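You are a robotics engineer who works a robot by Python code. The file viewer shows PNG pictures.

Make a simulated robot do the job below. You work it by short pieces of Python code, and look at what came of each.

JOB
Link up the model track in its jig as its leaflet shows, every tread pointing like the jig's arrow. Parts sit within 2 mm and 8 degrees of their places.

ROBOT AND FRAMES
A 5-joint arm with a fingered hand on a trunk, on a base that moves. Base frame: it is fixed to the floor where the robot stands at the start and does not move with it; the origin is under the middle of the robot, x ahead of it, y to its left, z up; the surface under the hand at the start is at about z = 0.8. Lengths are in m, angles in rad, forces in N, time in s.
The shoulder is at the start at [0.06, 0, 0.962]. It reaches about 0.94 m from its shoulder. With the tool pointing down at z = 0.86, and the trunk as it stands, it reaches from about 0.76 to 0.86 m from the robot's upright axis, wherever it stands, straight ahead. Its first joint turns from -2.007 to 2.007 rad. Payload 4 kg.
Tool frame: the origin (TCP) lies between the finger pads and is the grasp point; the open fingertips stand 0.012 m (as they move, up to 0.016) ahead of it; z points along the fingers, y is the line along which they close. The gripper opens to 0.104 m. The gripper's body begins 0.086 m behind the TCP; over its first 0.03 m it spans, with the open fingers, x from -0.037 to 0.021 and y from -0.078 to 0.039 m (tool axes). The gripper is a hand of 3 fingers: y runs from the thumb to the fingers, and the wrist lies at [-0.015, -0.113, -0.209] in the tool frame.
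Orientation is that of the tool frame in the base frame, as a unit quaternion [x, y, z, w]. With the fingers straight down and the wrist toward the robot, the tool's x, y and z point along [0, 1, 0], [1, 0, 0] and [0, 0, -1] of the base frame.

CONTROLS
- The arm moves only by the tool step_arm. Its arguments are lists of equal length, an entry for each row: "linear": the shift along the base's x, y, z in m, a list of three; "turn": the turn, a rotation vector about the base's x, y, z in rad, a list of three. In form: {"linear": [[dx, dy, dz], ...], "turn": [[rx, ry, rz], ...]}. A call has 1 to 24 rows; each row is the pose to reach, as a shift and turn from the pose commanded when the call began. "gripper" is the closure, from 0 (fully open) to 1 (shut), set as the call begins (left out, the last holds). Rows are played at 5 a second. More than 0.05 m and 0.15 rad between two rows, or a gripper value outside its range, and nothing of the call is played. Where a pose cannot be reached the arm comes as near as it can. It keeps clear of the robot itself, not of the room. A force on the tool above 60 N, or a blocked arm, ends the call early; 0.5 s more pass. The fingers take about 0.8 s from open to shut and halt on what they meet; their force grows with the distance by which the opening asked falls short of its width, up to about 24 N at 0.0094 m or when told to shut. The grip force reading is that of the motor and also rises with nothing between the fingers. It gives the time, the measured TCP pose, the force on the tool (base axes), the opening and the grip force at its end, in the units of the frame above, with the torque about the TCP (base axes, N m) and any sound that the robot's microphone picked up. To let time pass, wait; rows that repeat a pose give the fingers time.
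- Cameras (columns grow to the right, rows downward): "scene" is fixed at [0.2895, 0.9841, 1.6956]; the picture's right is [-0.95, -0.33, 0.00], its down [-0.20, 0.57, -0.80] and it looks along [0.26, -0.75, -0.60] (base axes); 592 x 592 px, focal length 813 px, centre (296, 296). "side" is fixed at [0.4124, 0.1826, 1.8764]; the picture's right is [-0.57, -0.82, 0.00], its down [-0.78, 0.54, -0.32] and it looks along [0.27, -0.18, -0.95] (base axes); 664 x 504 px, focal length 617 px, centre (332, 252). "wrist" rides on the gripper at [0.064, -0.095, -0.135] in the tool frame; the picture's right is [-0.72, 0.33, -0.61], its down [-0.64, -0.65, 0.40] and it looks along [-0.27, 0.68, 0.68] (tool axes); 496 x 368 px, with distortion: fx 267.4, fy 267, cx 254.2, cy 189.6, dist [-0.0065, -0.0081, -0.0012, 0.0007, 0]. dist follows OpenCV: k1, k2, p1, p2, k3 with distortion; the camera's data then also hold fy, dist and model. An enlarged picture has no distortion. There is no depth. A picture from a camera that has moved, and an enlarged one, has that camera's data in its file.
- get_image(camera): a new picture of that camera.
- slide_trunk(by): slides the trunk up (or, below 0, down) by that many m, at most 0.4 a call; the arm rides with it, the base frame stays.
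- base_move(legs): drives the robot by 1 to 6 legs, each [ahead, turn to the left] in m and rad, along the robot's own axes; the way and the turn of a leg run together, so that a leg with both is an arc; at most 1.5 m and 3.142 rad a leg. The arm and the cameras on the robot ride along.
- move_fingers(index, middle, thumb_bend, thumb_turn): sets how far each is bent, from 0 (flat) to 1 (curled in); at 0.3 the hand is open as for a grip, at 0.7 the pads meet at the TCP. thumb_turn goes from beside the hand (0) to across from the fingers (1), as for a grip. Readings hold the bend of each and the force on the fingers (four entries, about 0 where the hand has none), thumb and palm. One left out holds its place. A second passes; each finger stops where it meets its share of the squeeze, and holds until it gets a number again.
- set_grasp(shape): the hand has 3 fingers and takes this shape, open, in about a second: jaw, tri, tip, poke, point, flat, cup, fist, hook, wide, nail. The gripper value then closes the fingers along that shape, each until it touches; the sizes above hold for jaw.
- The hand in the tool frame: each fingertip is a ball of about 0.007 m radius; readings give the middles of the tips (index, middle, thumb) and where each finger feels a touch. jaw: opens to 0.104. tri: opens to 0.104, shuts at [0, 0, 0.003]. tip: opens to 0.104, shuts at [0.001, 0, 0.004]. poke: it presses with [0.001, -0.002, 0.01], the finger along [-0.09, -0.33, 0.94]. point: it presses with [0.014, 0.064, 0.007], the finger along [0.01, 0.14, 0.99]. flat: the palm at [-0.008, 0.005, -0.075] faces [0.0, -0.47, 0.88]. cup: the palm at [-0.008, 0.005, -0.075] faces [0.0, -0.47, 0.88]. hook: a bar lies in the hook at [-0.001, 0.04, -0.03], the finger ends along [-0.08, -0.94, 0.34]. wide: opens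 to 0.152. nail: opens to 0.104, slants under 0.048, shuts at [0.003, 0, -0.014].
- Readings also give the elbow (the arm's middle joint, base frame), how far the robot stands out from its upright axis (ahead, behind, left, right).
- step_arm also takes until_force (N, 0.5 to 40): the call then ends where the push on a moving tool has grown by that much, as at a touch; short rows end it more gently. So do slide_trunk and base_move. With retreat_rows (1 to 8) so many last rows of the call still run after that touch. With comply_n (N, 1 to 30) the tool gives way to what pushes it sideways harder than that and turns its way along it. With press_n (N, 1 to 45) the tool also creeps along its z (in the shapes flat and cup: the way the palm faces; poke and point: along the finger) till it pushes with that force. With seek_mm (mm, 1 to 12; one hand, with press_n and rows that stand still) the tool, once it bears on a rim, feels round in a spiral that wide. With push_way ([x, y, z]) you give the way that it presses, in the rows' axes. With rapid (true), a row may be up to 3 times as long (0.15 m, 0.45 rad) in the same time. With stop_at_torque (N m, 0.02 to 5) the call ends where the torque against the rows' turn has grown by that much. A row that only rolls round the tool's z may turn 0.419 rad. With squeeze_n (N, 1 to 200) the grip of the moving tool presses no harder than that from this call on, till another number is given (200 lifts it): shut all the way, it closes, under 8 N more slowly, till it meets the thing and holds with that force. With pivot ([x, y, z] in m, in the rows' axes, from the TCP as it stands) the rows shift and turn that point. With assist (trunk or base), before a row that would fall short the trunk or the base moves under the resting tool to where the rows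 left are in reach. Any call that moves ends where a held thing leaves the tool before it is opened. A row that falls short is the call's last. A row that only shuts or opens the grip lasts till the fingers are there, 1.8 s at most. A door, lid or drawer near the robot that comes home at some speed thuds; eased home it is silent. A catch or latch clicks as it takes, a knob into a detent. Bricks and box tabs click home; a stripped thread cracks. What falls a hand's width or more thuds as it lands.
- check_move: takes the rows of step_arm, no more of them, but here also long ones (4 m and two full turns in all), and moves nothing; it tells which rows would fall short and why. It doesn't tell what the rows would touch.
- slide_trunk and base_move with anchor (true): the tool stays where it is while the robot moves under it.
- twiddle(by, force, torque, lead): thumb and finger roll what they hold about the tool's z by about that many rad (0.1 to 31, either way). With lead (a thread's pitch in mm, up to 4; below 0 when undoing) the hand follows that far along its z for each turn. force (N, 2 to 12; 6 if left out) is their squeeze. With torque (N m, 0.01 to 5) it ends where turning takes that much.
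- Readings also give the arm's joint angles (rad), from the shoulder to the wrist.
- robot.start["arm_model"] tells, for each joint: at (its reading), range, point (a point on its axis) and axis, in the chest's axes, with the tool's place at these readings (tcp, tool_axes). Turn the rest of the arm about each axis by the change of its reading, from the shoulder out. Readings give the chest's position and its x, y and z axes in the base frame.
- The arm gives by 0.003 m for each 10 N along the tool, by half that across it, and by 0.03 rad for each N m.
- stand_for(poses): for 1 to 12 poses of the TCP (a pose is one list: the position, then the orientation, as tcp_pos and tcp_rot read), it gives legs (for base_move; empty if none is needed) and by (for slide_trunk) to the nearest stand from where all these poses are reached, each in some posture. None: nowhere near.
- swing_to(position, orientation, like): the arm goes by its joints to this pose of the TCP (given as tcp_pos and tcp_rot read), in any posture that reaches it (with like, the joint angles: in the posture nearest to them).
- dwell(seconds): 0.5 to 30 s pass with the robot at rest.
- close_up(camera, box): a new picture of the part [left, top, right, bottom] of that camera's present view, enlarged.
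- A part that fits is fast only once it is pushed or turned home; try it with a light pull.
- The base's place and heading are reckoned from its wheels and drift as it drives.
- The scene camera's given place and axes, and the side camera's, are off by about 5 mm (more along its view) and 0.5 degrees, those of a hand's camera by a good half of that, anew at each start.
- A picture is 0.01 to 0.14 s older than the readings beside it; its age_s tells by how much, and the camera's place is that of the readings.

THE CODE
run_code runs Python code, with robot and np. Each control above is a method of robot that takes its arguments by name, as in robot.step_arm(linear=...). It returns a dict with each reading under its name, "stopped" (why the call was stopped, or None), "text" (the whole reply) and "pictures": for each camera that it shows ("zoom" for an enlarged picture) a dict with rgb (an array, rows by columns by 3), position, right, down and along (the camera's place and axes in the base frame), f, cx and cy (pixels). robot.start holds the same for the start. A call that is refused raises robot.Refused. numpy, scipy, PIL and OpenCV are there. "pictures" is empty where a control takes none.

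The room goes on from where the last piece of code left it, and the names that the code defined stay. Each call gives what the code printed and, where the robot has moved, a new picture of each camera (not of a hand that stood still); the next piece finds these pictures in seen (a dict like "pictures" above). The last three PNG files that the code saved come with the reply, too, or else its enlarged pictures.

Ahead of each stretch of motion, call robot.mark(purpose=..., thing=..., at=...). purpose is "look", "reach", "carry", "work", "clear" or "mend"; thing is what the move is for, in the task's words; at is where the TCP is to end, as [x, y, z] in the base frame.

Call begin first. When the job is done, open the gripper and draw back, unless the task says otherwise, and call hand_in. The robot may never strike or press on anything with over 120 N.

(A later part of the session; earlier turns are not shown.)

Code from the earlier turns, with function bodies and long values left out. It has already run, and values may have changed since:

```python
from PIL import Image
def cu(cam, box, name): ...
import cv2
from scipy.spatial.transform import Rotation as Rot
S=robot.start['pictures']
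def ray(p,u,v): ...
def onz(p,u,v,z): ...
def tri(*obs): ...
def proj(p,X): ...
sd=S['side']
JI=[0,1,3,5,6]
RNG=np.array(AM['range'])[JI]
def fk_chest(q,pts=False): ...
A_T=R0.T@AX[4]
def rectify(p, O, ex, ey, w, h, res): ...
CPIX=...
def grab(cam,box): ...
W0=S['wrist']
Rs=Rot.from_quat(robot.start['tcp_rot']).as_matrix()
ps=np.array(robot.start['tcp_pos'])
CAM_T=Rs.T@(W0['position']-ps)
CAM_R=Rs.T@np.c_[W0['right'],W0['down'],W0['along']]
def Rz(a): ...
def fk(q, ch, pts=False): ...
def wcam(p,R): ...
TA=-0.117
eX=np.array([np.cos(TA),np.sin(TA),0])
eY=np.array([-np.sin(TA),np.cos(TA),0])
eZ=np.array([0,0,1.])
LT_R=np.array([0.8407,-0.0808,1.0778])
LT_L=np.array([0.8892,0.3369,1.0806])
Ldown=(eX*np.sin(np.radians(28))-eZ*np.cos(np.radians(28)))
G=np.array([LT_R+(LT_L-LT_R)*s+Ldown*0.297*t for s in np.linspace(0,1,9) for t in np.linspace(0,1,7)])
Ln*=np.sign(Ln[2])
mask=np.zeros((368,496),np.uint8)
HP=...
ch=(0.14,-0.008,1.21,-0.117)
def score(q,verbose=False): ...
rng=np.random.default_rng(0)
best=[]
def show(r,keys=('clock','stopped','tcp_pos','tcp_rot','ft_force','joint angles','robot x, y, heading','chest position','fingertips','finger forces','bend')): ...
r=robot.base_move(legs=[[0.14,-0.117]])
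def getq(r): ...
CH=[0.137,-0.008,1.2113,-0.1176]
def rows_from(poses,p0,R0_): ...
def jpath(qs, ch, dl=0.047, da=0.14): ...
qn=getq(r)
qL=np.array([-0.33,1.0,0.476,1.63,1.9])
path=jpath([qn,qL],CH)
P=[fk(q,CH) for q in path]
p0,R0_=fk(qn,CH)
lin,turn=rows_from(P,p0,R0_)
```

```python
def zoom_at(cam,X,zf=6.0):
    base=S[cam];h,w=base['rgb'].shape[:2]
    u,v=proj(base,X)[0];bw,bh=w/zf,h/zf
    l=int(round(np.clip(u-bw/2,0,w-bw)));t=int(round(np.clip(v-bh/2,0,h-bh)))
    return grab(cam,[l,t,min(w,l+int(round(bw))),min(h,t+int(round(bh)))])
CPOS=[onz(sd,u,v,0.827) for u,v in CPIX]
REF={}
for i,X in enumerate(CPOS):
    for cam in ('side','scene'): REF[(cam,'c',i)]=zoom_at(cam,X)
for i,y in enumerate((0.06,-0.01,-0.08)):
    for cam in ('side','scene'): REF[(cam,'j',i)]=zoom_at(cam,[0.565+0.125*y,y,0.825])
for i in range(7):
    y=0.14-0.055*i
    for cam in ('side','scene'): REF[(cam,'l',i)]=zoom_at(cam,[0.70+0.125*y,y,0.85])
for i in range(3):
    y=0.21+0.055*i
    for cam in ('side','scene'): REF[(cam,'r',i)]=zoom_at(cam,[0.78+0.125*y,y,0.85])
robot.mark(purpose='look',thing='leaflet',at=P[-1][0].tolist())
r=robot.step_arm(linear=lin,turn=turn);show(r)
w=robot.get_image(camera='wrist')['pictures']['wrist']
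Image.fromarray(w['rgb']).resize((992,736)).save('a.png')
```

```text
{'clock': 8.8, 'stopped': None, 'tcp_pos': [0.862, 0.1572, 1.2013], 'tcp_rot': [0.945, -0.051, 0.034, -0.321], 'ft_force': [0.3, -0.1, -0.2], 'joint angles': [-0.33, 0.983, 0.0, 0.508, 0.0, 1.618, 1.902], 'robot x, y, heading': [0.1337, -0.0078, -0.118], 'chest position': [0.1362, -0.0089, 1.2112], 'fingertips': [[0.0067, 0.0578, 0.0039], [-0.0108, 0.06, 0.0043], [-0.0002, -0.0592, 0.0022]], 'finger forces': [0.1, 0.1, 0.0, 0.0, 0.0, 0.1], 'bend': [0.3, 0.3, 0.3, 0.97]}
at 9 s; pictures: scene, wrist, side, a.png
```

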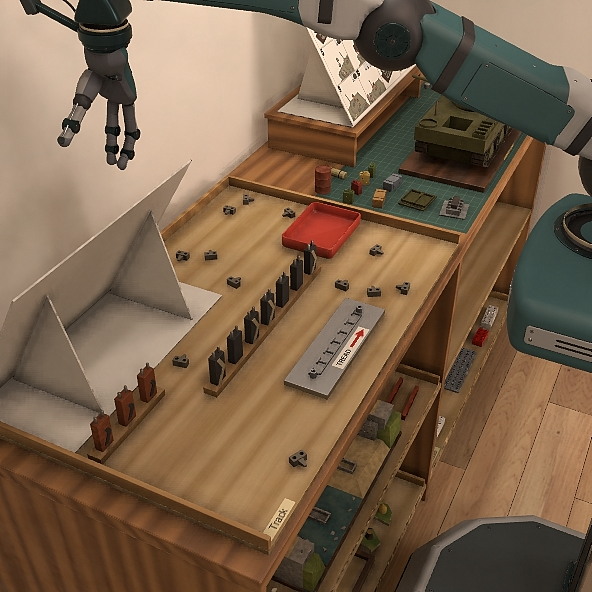

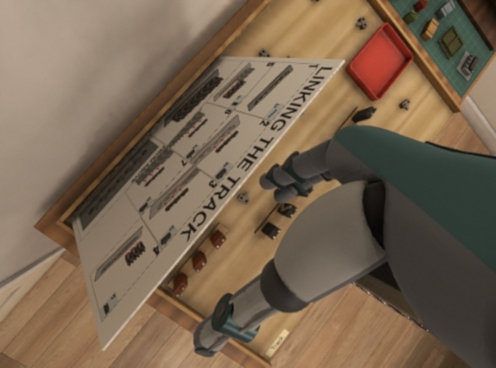

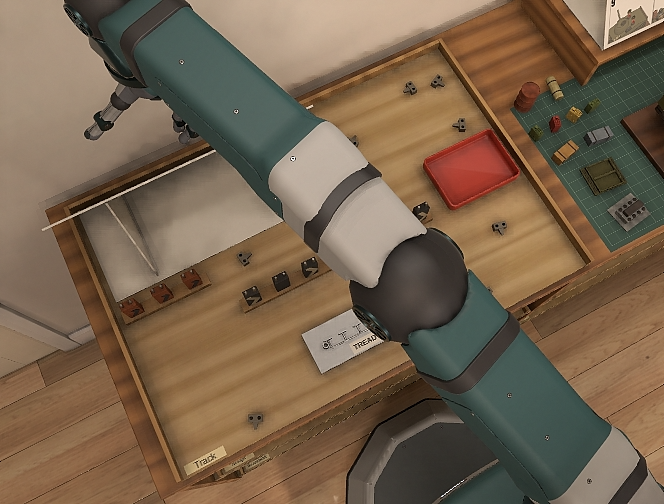

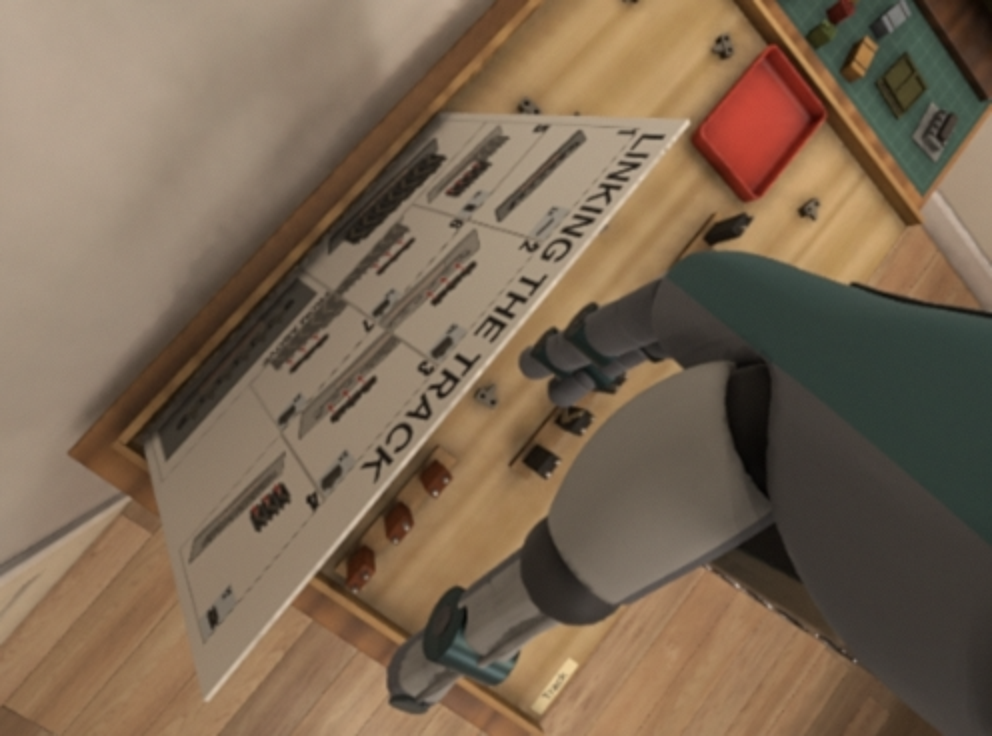

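```python
# leaflet plane from its four corners in the wrist picture
cor=[(344.5,60),(104,350),(73,217),(221,56.5)]  # top-left, top-right, bottom-right, bottom-left as read
Wd,Hd=0.42,0.297
obj=np.array([[0,0,0],[Wd,0,0],[Wd,Hd,0],[0,Hd,0]],float)
dirs=np.array([ray(w,u,v)[1] for u,v in cor])
Mw=np.c_[w['right'],w['down'],w['along']]
nd=dirs@Mw; nd=nd[:,:2]/nd[:,2:]
Hh=cv2.getPerspectiveTransform(obj[:,:2].astype(np.float32),nd.astype(np.float32))
res=0.0002
uu,vv=np.meshgrid(np.arange(int(Wd/res))*res,np.arange(int(Hd/res))*res)
h=np.stack([uu,vv,np.ones_like(uu)],-1)@Hh.T; h/=h[...,2:]
D=h@Mw.T
out=np.zeros(uu.shape+(3,),np.float32);wt=np.zeros(uu.shape,np.float32)
pix=np.c_[254.2+267.4*h[...,0].ravel(),189.6+267*h[...,1].ravel()]
LZ=[]
for l in range(65,345,62):
    for t in range(50,345,46):
        if not ((pix[:,0]>l+8)&(pix[:,0]<l+74)&(pix[:,1]>t+6)&(pix[:,1]<t+55)).any(): continue
        p=grab('wrist',[l,min(t,307),l+82,min(t,307)+61]);LZ.append(p)
        q=proj(p,p['position']+D.reshape(-1,3)).reshape(uu.shape+(2,)).astype(np.float32)
        hh,ww=p['rgb'].shape[:2]
        m=np.clip(np.minimum(np.minimum(q[...,0],ww-1-q[...,0]),np.minimum(q[...,1],hh-1-q[...,1])),0,40)
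        out+=cv2.remap(p['rgb'],q[...,0],q[...,1],cv2.INTER_CUBIC)*m[...,None];wt+=m
LEAF=np.clip(out/np.maximum(wt,1e-3)[...,None]*1.45,0,255).astype(np.uint8)
print(len(LZ),LEAF.shape)
Image.fromarray(LEAF).resize((1400,990)).save('a.png')
Image.fromarray(LEAF[100:1050,:1100]).save('b.png');Image.fromarray(LEAF[100:1050,1000:]).save('c.png')
```

```text
20 (1484, 2100, 3)
at 9 s; pictures: a.png, b.png, c.png
```

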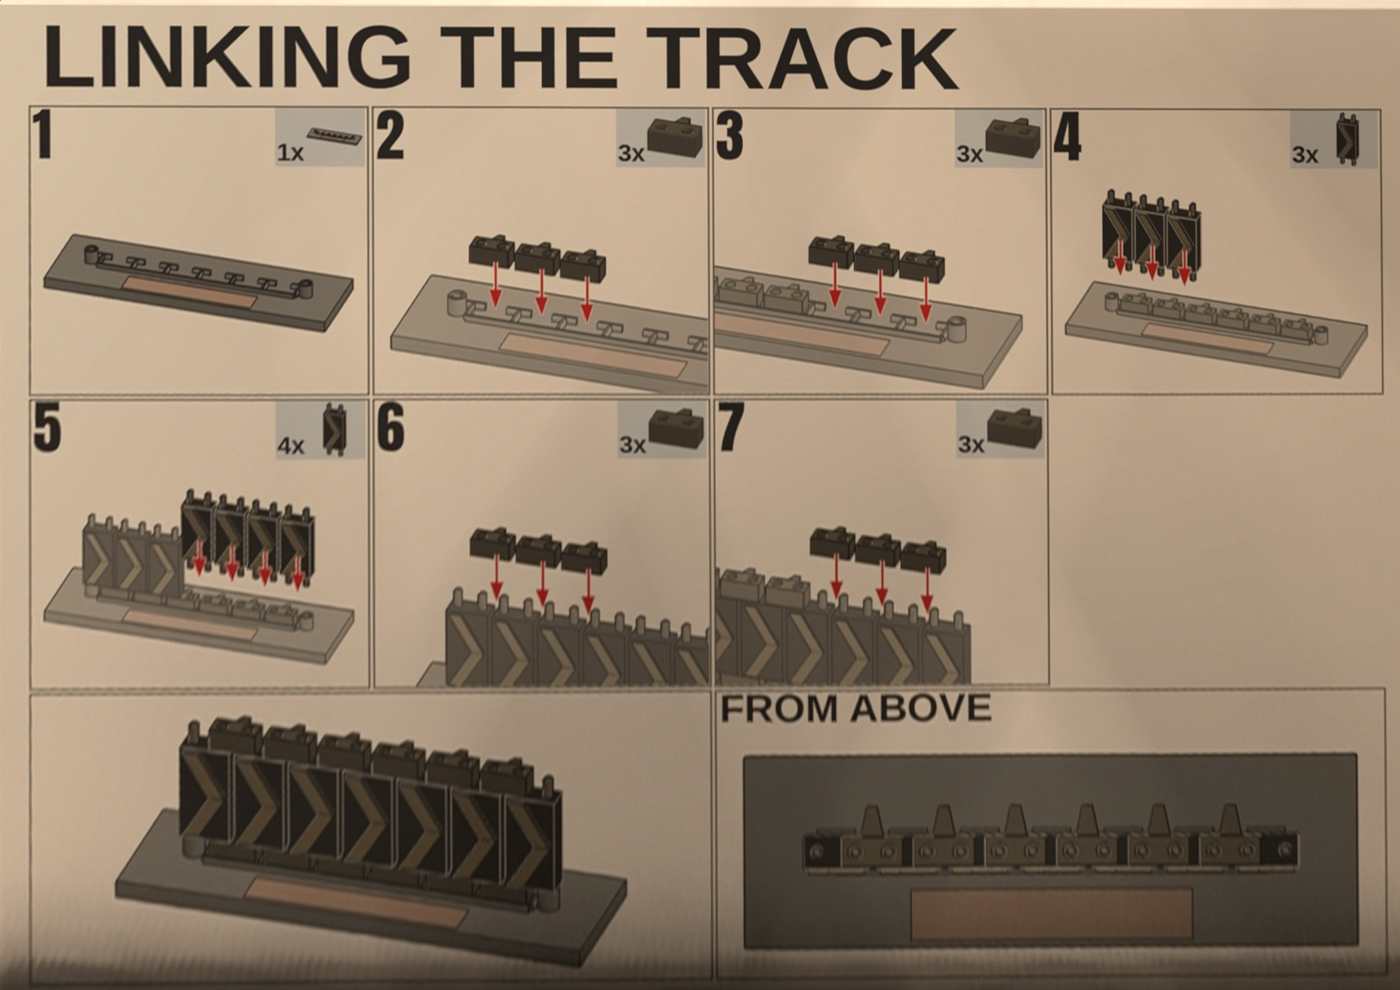

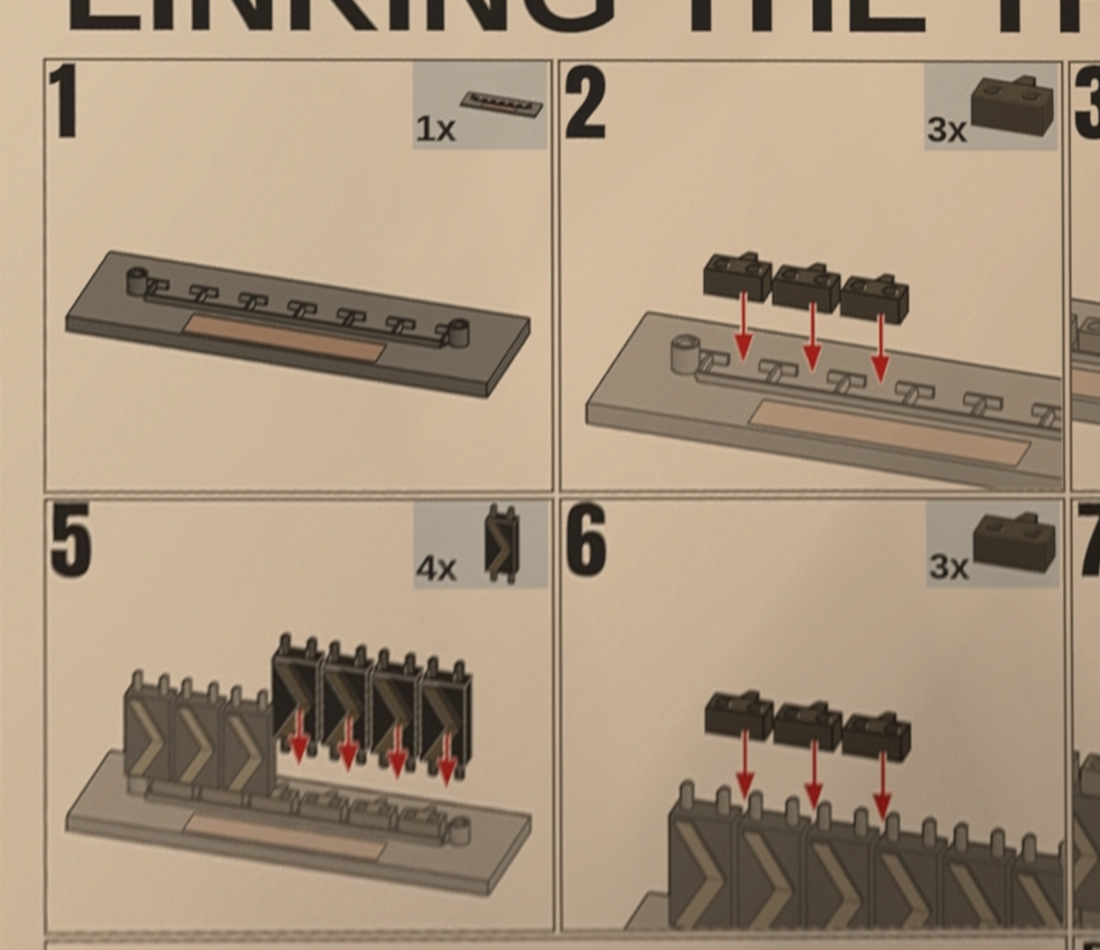

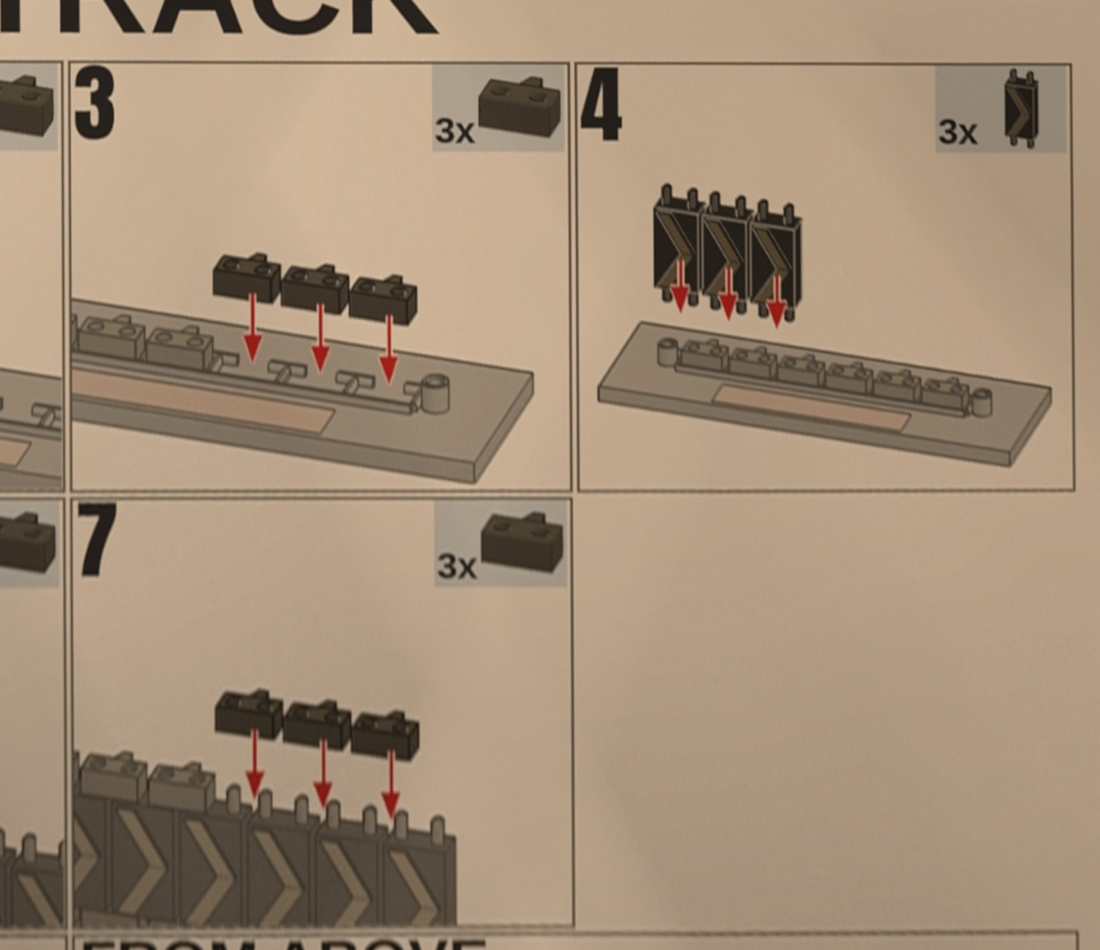

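```python
bk=grab('wrist',[240,170,322,245]);Image.fromarray(bk['rgb']).save('a.png')
bk2=grab('wrist',[325,90,407,151]);Image.fromarray(bk2['rgb']).save('b.png')
WL=w; rL=r
A_=A_T.copy();B_=np.array([0,A_T[2],-A_T[1]]);X_=np.array([1.,0,0])
def xba(t): t=np.array(t);return np.c_[t@X_,t@B_,t@A_]*1000
FS=[]
def mf(**k):
    r=robot.move_fingers(**k);FS.append((k,r['bend'],np.array(r['fingertips'])))
    print(k,'bend',r['bend'],'forces',r['finger forces'],r['stopped']);print(np.c_[np.array(r['fingertips'])*1000,xba(r['fingertips'])].round(1));return r
robot.mark(purpose='look',thing='finger posture for the connectors',at=r['tcp_pos'])
r=mf(index=0.66,middle=0.78,thumb_bend=0.72,thumb_turn=0.72)
c=cu('scene',[30,30,180,180],'c.png')
```

```text
{'index': 0.66, 'middle': 0.78, 'thumb_bend': 0.72, 'thumb_turn': 0.72} bend [0.52, 0.71, 0.74, 0.83] forces [0.1, 0.1, 0.1, 0.0, 0.1, 0.0] None
[[  6.6  24.2   7.7   6.6  14.7  20.7]
 [-11.2  11.6  -2.8 -11.2  10.9   4.7]
 [ 28.1  -6.7   0.3  28.1  -5.5  -3.8]]
c.png (592, 592, 3) {'position': array([0.2895, 0.9841, 1.6956]), 'right': array([-0.9451, -0.3267,  0.    ]), 'down': array([-0.1966,  0.5686, -0.7987]), 'along': array([ 0.261 , -0.7549, -0.6017]), 'f': 3209.6, 'cx': 1049.8, 'cy': 1049.8, 'age_s': 0.066}
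at 10 s; pictures: scene, wrist, side, a.png, b.png, c.png
```

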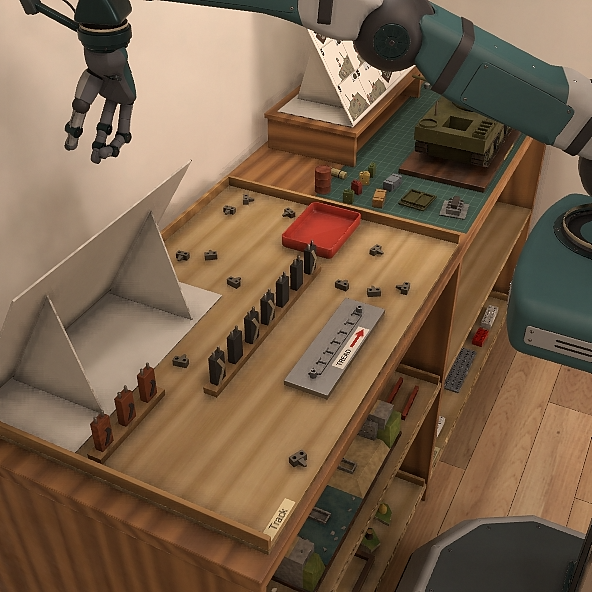

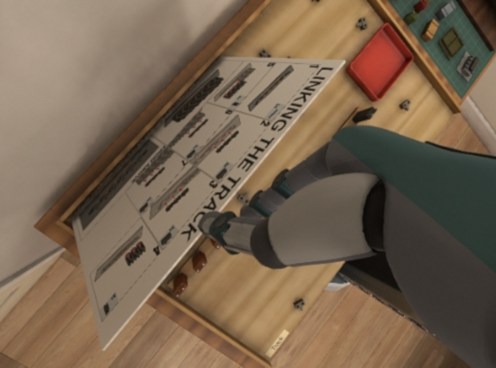

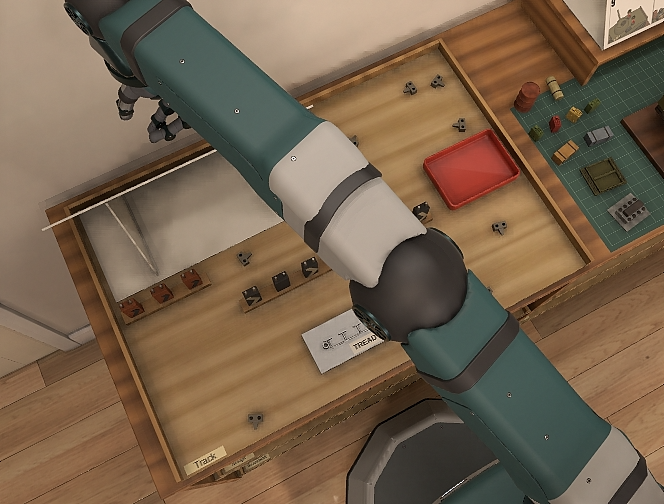

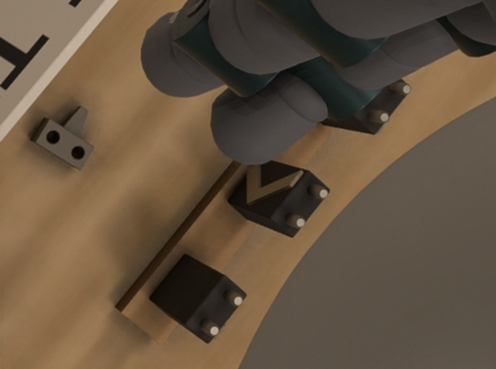

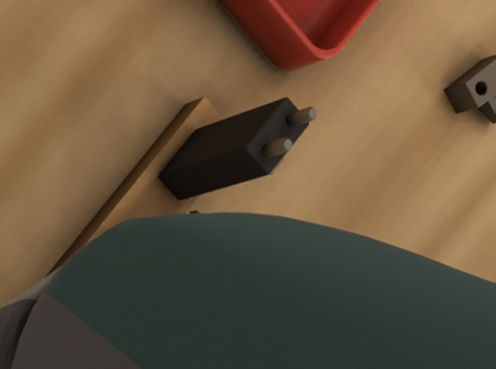

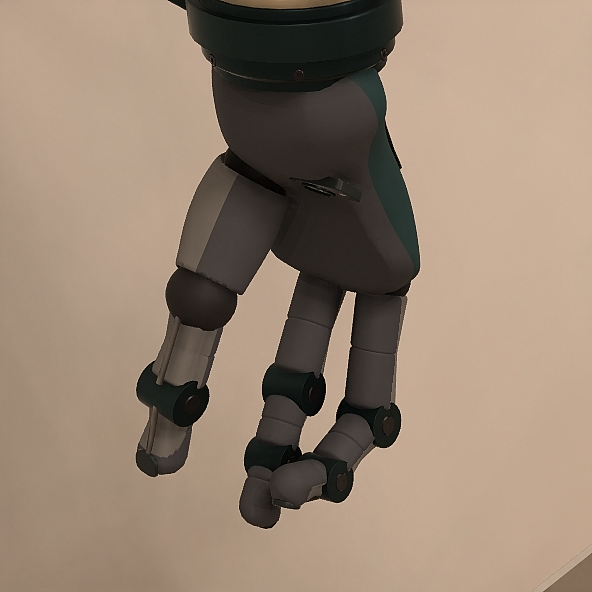

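```python
r=robot.get_image(camera='wrist');print(r.keys());print(r['text'])
```

```text
dict_keys(['stopped', 'text', 'taken', 'pictures'])
taken
at 10 s; pictures: none, as the robot has not moved
```

```python
r=robot.dwell(seconds=0.5);print(r['text']);print(np.c_[np.array(r['fingertips'])*1000,xba(r['fingertips'])].round(1))
```

```text
clock: 10.5
tcp_pos: [0.8624, 0.1575, 1.2008]
tcp_rot: [0.945, -0.05, 0.034, -0.321]
ft_force: [-0.8, 0.4, 1.5]
mean force: [0.04, -0.17, -0.01]
moment: [0.02, 0.03, 0.0]
grip_width: 0.0243
grasp_force: 0.0
shape: fingers
bend: [0.57, 0.77, 0.73, 0.78]
finger forces: [0.1, 0.1, 0.0, 0.1, 0.0, 0.0]
fingertips: [[0.0073, 0.0194, 0.0066], [-0.0099, -0.0059, -0.011], [0.034, -0.0061, -0.0005]]
joint angles: [-0.328, 0.983, 0.0, 0.508, 0.0, 1.618, 1.899]
elbow: [0.4903, 0.0516, 1.3688]
trunk travel left (down, up): [-0.725, 0.265]
robot x, y, heading: [0.1338, -0.0078, -0.118]
stands out: [0.778, 0.286, 0.326, 0.326]
chest position: [0.1375, -0.0069, 1.2121]
chest axes: [[0.9931, -0.1173, -0.0001], [0.1173, 0.9931, -0.0002], [0.0001, 0.0001, 1.0]]
[[  7.3  19.4   6.6   7.3  11.5  16.9]
 [ -9.9  -5.9 -11.   -9.9   1.9 -12.3]
 [ 34.   -6.1  -0.5  34.   -4.6  -4.1]]
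at 10 s; pictures: scene, wrist, side
```

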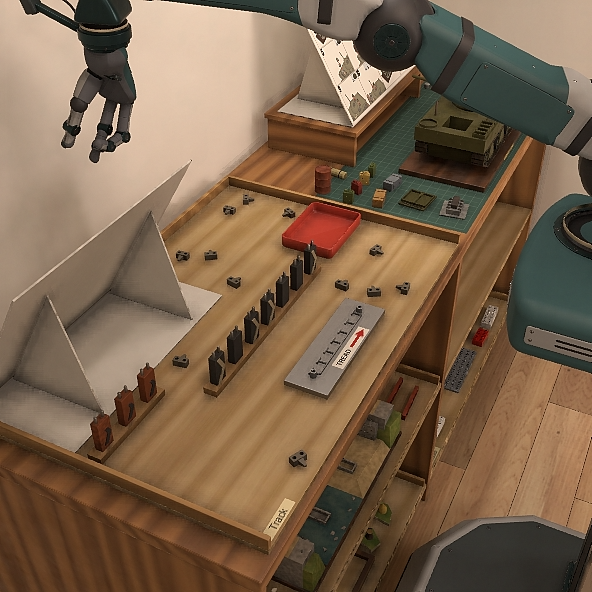

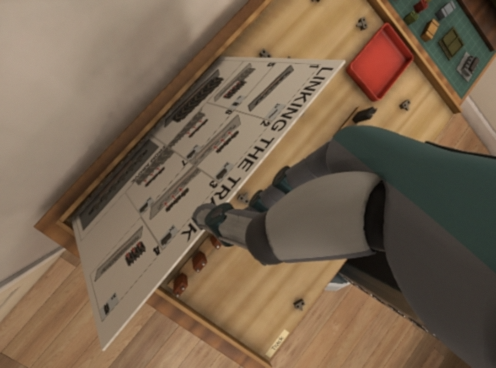

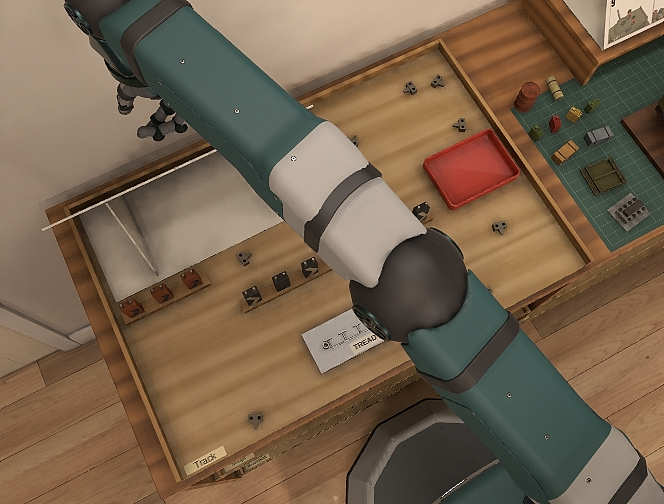

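```python
def ft(r): print('bend',r['bend'],'forces',r['finger forces'],r['stopped'],r['clock']);print(np.c_[np.array(r['fingertips'])*1000,xba(r['fingertips'])].round(1))
r=robot.dwell(seconds=0.7);ft(r)
c=cu('scene',[30,30,180,180],'c.png')
b=cu('side',[90,60,230,170],'b.png')
```

```text
bend [0.66, 0.78, 0.72, 0.78] forces [0.0, 0.0, 0.0, 0.0, 0.0, 0.1] None 11.2
[[  6.   13.    4.    6.    8.   11. ]
 [-10.3  -6.4 -11.2 -10.3   1.6 -12.8]
 [ 35.   -6.   -1.7  35.   -3.8  -5. ]]
c.png (592, 592, 3) {'position': array([0.2895, 0.9841, 1.6956]), 'right': array([-0.9451, -0.3267,  0.    ]), 'down': array([-0.1966,  0.5686, -0.7987]), 'along': array([ 0.261 , -0.7549, -0.6017]), 'f': 3209.6, 'cx': 1049.8, 'cy': 1049.8, 'age_s': 0.08}
b.png (504, 664, 3) {'position': array([0.4124, 0.1826, 1.8764]), 'right': array([-0.5694, -0.8221,  0.    ]), 'down': array([-0.7776,  0.5386, -0.3244]), 'along': array([ 0.2666, -0.1847, -0.9459]), 'f': 2828.3, 'cx': 1120.1, 'cy': 879.7, 'age_s': 0.119}
at 11 s; pictures: scene, wrist, side, c.png, b.png
```

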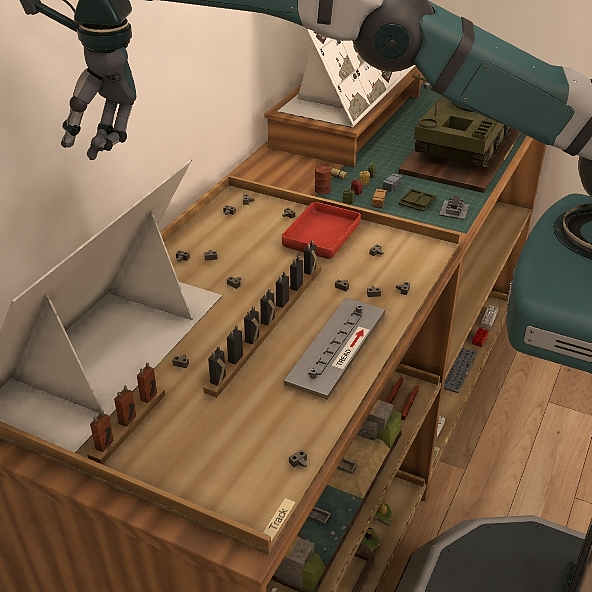

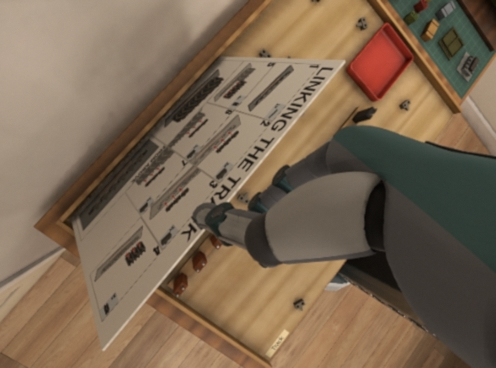

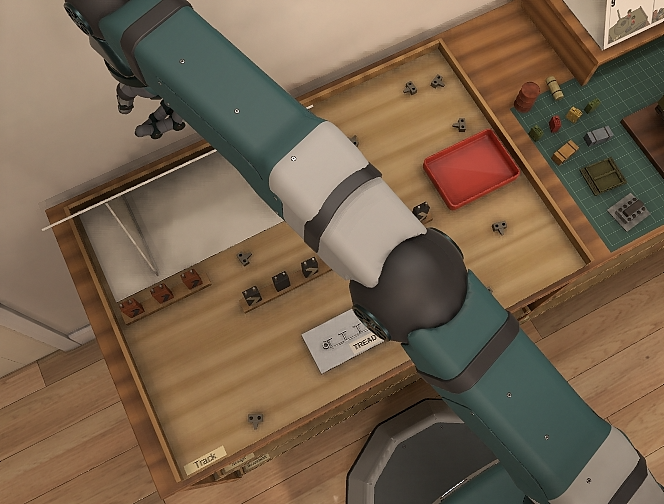

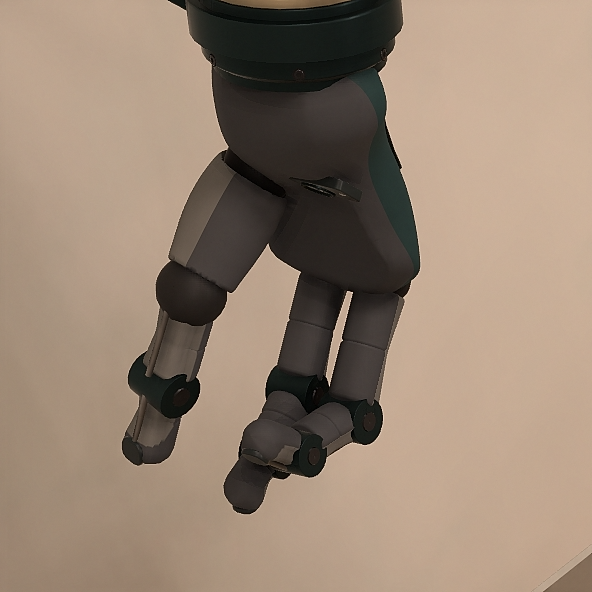

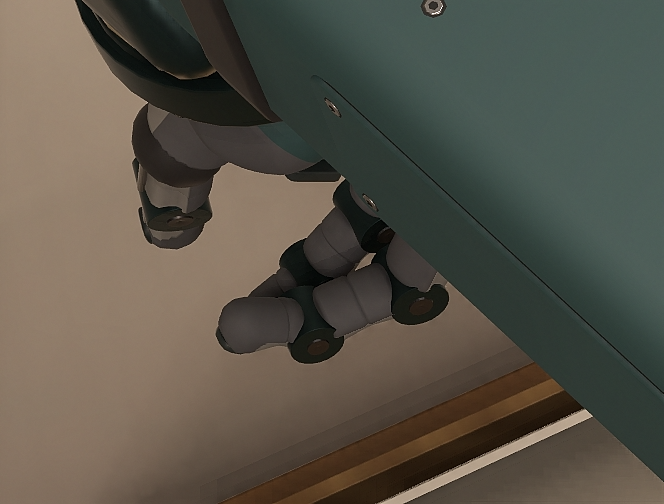

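```python
r=robot.move_fingers(index=0.75,middle=0.86,thumb_bend=0.80,thumb_turn=0.64);ft(r)
r=robot.dwell(seconds=0.6);ft(r)
c=cu('scene',[45,80,155,190],'c.png')
b=cu('side',[100,75,210,158],'b.png')
a=cu('wrist',[170,160,294,252],'a.png')
```

```text
bend [0.75, 0.86, 0.85, 0.8] forces [0.1, 0.0, 0.1, 0.0, 0.0, 0.0] None 12.4
[[  5.4  -4.   -4.9   5.4  -0.2  -6.3]
 [-10.3 -14.  -29.9 -10.3   6.8 -32.3]
 [ 35.7   8.8 -10.2  35.7  13.2  -2.9]]
bend [0.75, 0.86, 0.85, 0.81] forces [0.0, 0.1, 0.0, 0.1, 0.0, 0.0] None 13.0
[[  5.4  -4.   -4.9   5.4  -0.2  -6.3]
 [-10.3 -14.  -29.9 -10.3   6.8 -32.3]
 [ 34.5   8.8  -9.4  34.5  12.7  -2.2]]
c.png (592, 592, 3) {'position': array([0.2895, 0.9841, 1.6956]), 'right': array([-0.9451, -0.3267,  0.    ]), 'down': array([-0.1966,  0.5686, -0.7987]), 'along': array([ 0.261 , -0.7549, -0.6017]), 'f': 4376.8, 'cx': 1350.8, 'cy': 1162.5, 'age_s': 0.076}
b.png (504, 664, 3) {'position': array([0.4124, 0.1826, 1.8764]), 'right': array([-0.5694, -0.8221,  0.    ]), 'down': array([-0.7776,  0.5386, -0.3244]), 'along': array([ 0.2666, -0.1847, -0.9459]), 'f': 3726.2, 'cx': 1400.4, 'cy': 1069.9, 'age_s': 0.115}
a.png (369, 496, 3) {'position': array([0.9203, 0.1435, 1.3666]), 'right': array([-0.7974, -0.5431,  0.2633]), 'down': array([-0.5485,  0.834 ,  0.0592]), 'along': array([-0.2517, -0.0971, -0.9629]), 'f': 1067.7, 'cx': 337.0, 'cy': 118.3, 'age_s': 0.04}
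at 13 s; pictures: scene, wrist, side, c.png, b.png, a.png
```

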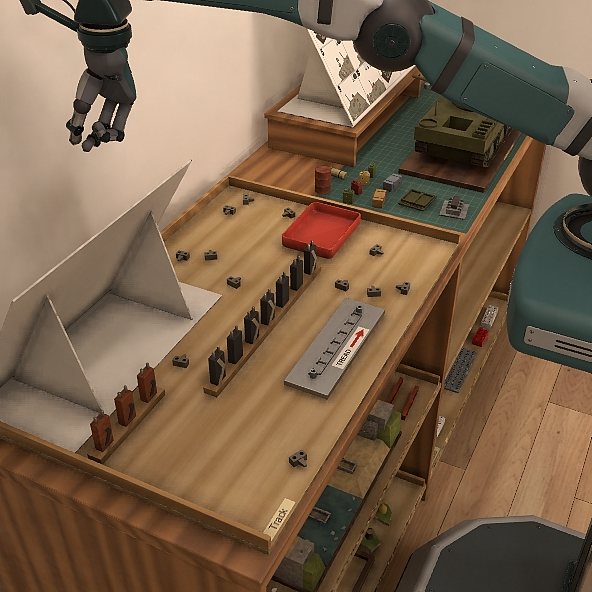

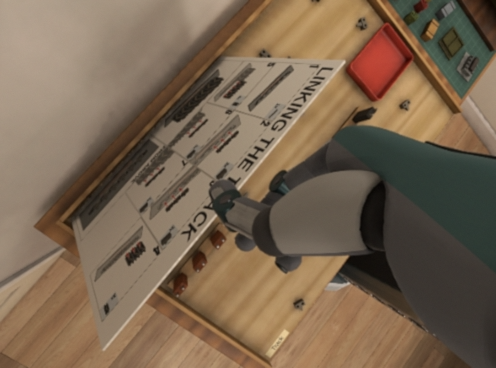

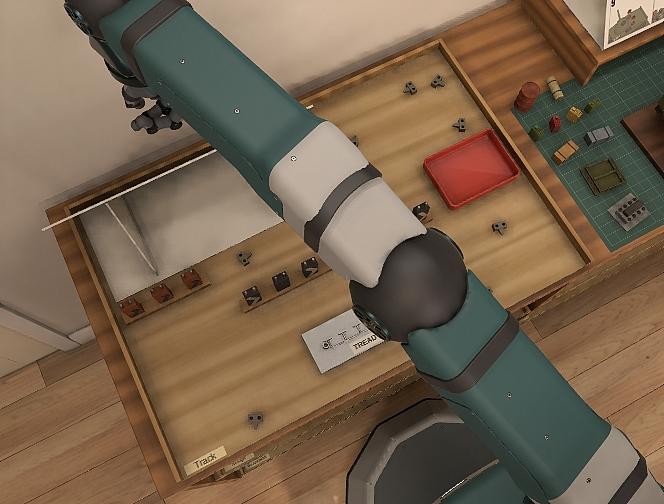

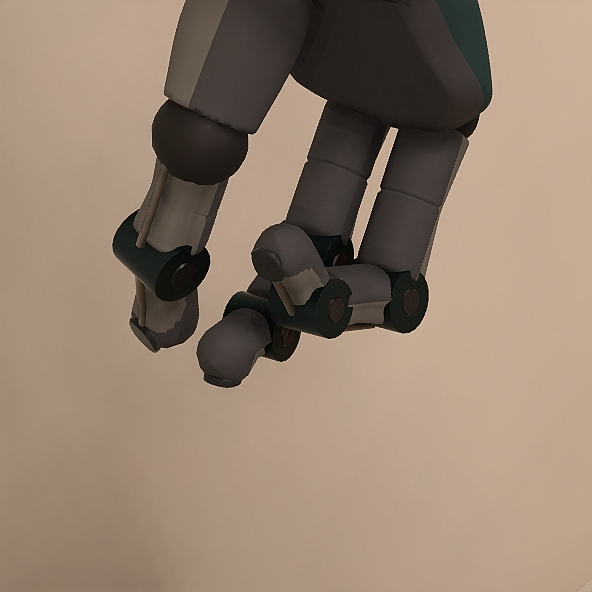

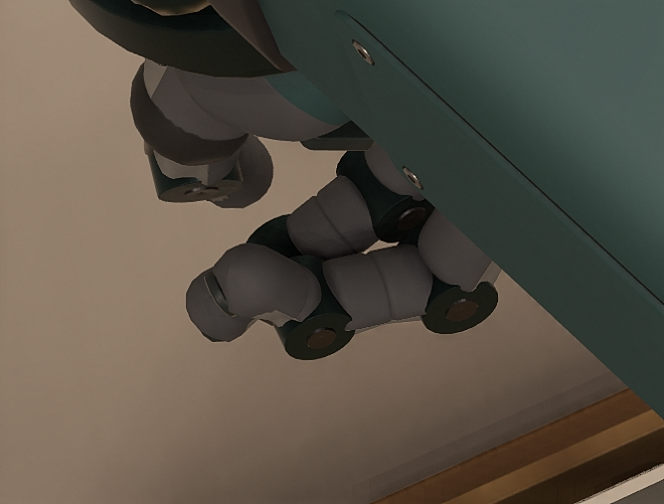

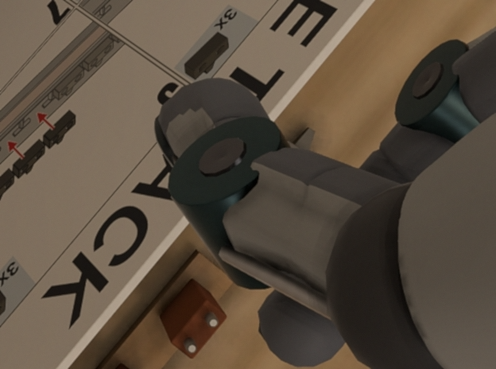

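```python
pt=np.array(r['tcp_pos']);Rt=Rot.from_quat(r['tcp_rot']).as_matrix()
def tl(X): return xba([Rt.T@(X-pt)])[0].round(1)
for n,(u1,v1),(u2,v2) in [('mid DIP disk',(337,308),(321,336)),('mid PIP disk',(414,302),(459,309)),('idx PIP disk',(337,258),(408,217)),('idx tip',(229,348),(221,306)),('mid tip',(283,255),(245,277)),('thumb IP disk',(183,274),(199,192)),('thumb tip',(164,313),(238,173))]:
    X,e=tri((c,u1,v1),(b,u2,v2));print(n,tl(X),round(e[0]*1000,1))
r=robot.move_fingers(thumb_bend=0.78,thumb_turn=0.48);ft(r)
r=robot.dwell(seconds=0.5);ft(r)
c=cu('scene',[45,80,155,190],'c.png')
b=cu('side',[100,75,210,158],'b.png')
```

```text
mid DIP disk [-16.5  16.3 -22. ] 2.4
mid PIP disk [-18.2  43.4 -12.7] 2.8
idx PIP disk [  2.2  42.2 -19.8] 1.9
idx tip [  5.1   1.  -12.5] 2.1
mid tip [ -8.    8.5 -37.5] 2.8
thumb IP disk [ 22.2   7.4 -25.5] 2.3
thumb tip [35.9 15.5 -7.7] 1.4
bend [0.75, 0.86, 0.83, 0.83] forces [0.0, 0.0, 0.0, 0.0, 0.0, 0.0] None 14.0
[[  5.4  -4.   -4.9   5.4  -0.2  -6.3]
 [-10.3 -14.  -29.9 -10.3   6.8 -32.3]
 [ 32.8   5.   -6.7  32.8   8.   -2.3]]
bend [0.75, 0.86, 0.82, 0.83] forces [0.1, 0.0, 0.0, 0.1, 0.1, 0.0] None 14.5
[[  5.4  -4.   -4.9   5.4  -0.2  -6.3]
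 [-10.3 -14.  -29.9 -10.3   6.8 -32.3]
 [ 32.8   5.   -6.7  32.8   8.   -2.3]]
c.png (592, 592, 3) {'position': array([0.2895, 0.9841, 1.6956]), 'right': array([-0.9451, -0.3267,  0.    ]), 'down': array([-0.1966,  0.5686, -0.7987]), 'along': array([ 0.261 , -0.7549, -0.6017]), 'f': 4376.8, 'cx': 1350.8, 'cy': 1162.5, 'age_s': 0.057}
b.png (504, 664, 3) {'position': array([0.4124, 0.1826, 1.8764]), 'right': array([-0.5694, -0.8221,  0.    ]), 'down': array([-0.7776,  0.5386, -0.3244]), 'along': array([ 0.2666, -0.1847, -0.9459]), 'f': 3726.2, 'cx': 1400.4, 'cy': 1069.9, 'age_s': 0.097}
at 14 s; pictures: scene, wrist, side, c.png, b.png
```

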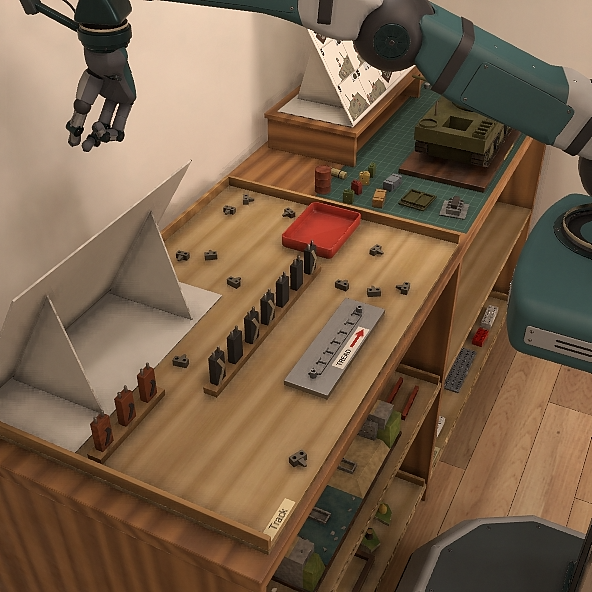

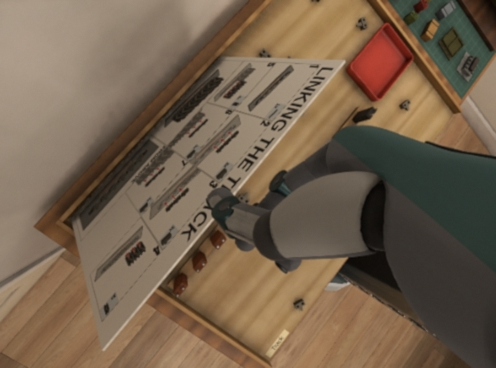

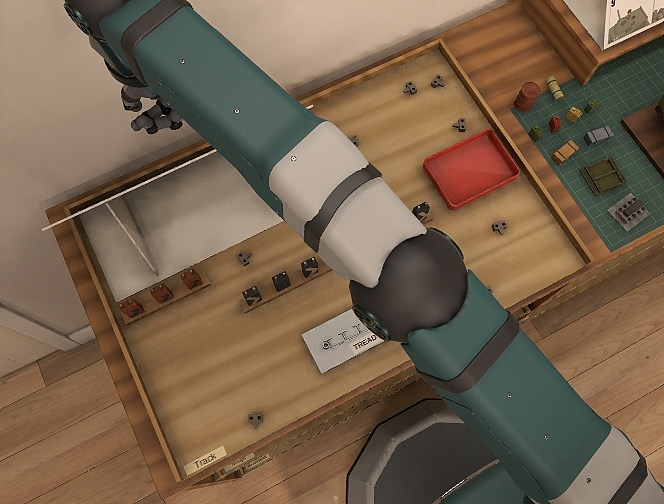

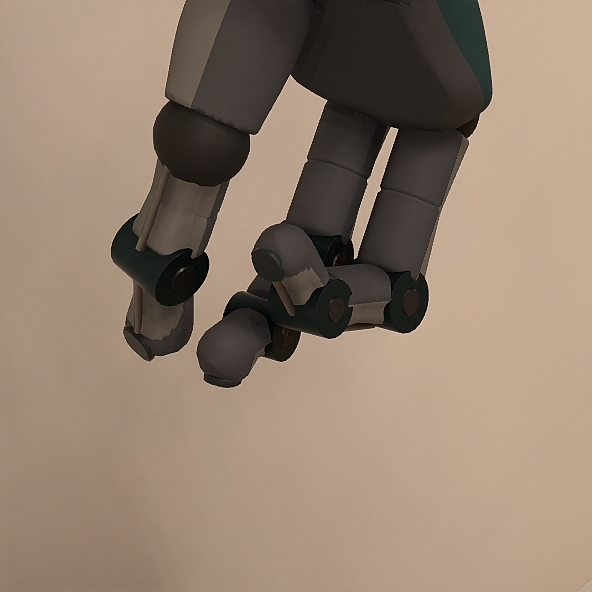

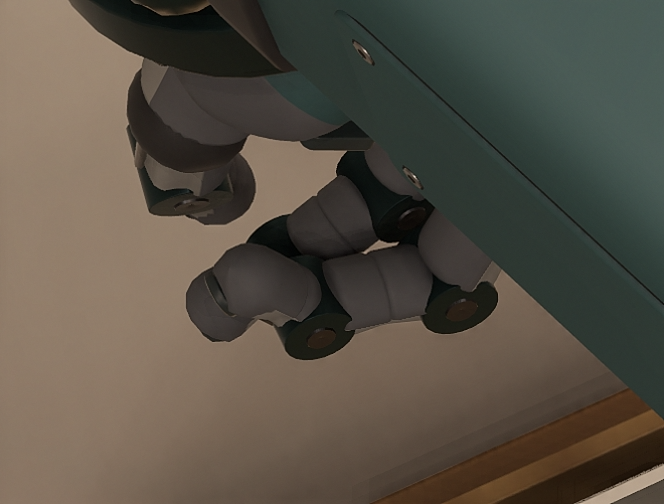

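```python
print(r['text'])
c=cu('scene',[10,0,150,140],'c.png')
a=cu('wrist',[200,100,496,320],'a.png')
```

```text
clock: 14.5
tcp_pos: [0.8623, 0.1575, 1.2008]
tcp_rot: [0.945, -0.05, 0.034, -0.321]
ft_force: [0.7, 0.4, -0.4]
mean force: [0.08, -0.03, -0.24]
moment: [-0.04, 0.01, 0.01]
grip_width: 0.0144
grasp_force: 0.1
shape: fingers
bend: [0.75, 0.86, 0.82, 0.83]
finger forces: [0.1, 0.0, 0.0, 0.1, 0.1, 0.0]
fingertips: [[0.0054, -0.004, -0.0049], [-0.0103, -0.014, -0.0299], [0.0328, 0.005, -0.0067]]
joint angles: [-0.328, 0.983, 0.0, 0.508, 0.0, 1.618, 1.899]
elbow: [0.4903, 0.0516, 1.3688]
trunk travel left (down, up): [-0.725, 0.265]
robot x, y, heading: [0.1338, -0.0078, -0.118]
stands out: [0.778, 0.286, 0.326, 0.326]
chest position: [0.1375, -0.0069, 1.2121]
chest axes: [[0.9931, -0.1173, -0.0001], [0.1173, 0.9931, -0.0002], [0.0001, 0.0001, 1.0]]
c.png (592, 592, 3) {'position': array([0.2895, 0.9841, 1.6956]), 'right': array([-0.9451, -0.3267,  0.    ]), 'down': array([-0.1966,  0.5686, -0.7987]), 'along': array([ 0.261 , -0.7549, -0.6017]), 'f': 3438.9, 'cx': 1209.4, 'cy': 1251.7, 'age_s': 0.057}
a.png (369, 496, 3) {'position': array([0.9203, 0.1435, 1.3666]), 'right': array([-0.7974, -0.5431,  0.2633]), 'down': array([-0.5485,  0.834 ,  0.0592]), 'along': array([-0.2517, -0.0971, -0.9629]), 'f': 441.1, 'cx': 90.2, 'cy': 149.0, 'age_s': 0.021}
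at 14 s; pictures: c.png, a.png
```

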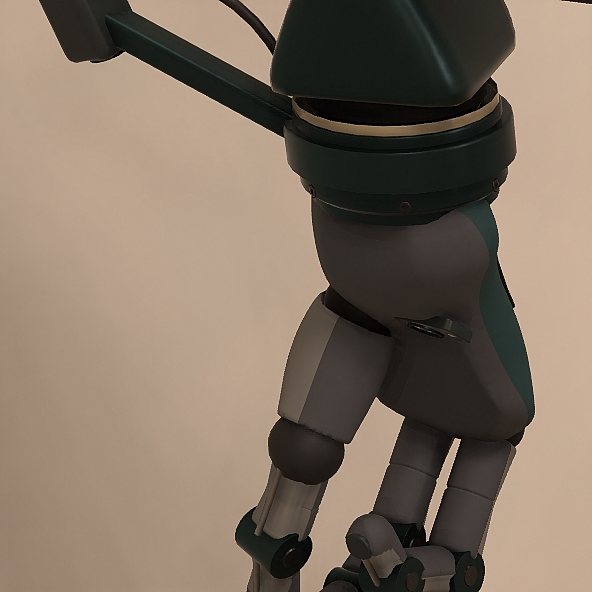

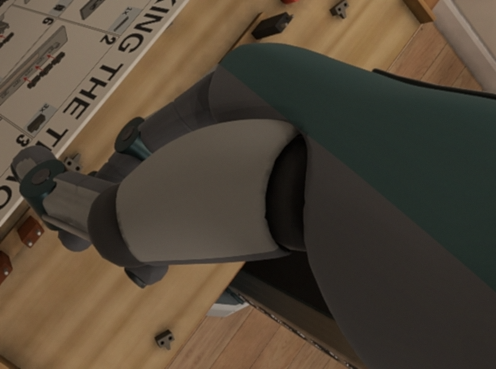

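```python
o,d=ray(c,0,0)
cc=grab('scene',[45,80,155,190])
o,d=ray(cc,286,343);ot=xba([Rt.T@(o-pt)])[0]+[-1.1,-1.9,5.6];dt=xba([Rt.T@d])[0]
print('index DIP',ot+dt*(-2.0-ot[0])/dt[0])
Image.fromarray(REF[('scene','j',1)]['rgb']).resize((1184,1184),Image.BICUBIC).save('a.png')
Image.fromarray(REF[('side','j',0)]['rgb']).resize((1328,1008),Image.BICUBIC).save('b.png')
Image.fromarray(REF[('scene','c',11)]['rgb'][196:396,196:396]).resize((1000,1000),Image.BICUBIC).save('c.png')
```

```text
index DIP [-2.     15.7684 -1.2986]
at 14 s; pictures: a.png, b.png, c.png
```

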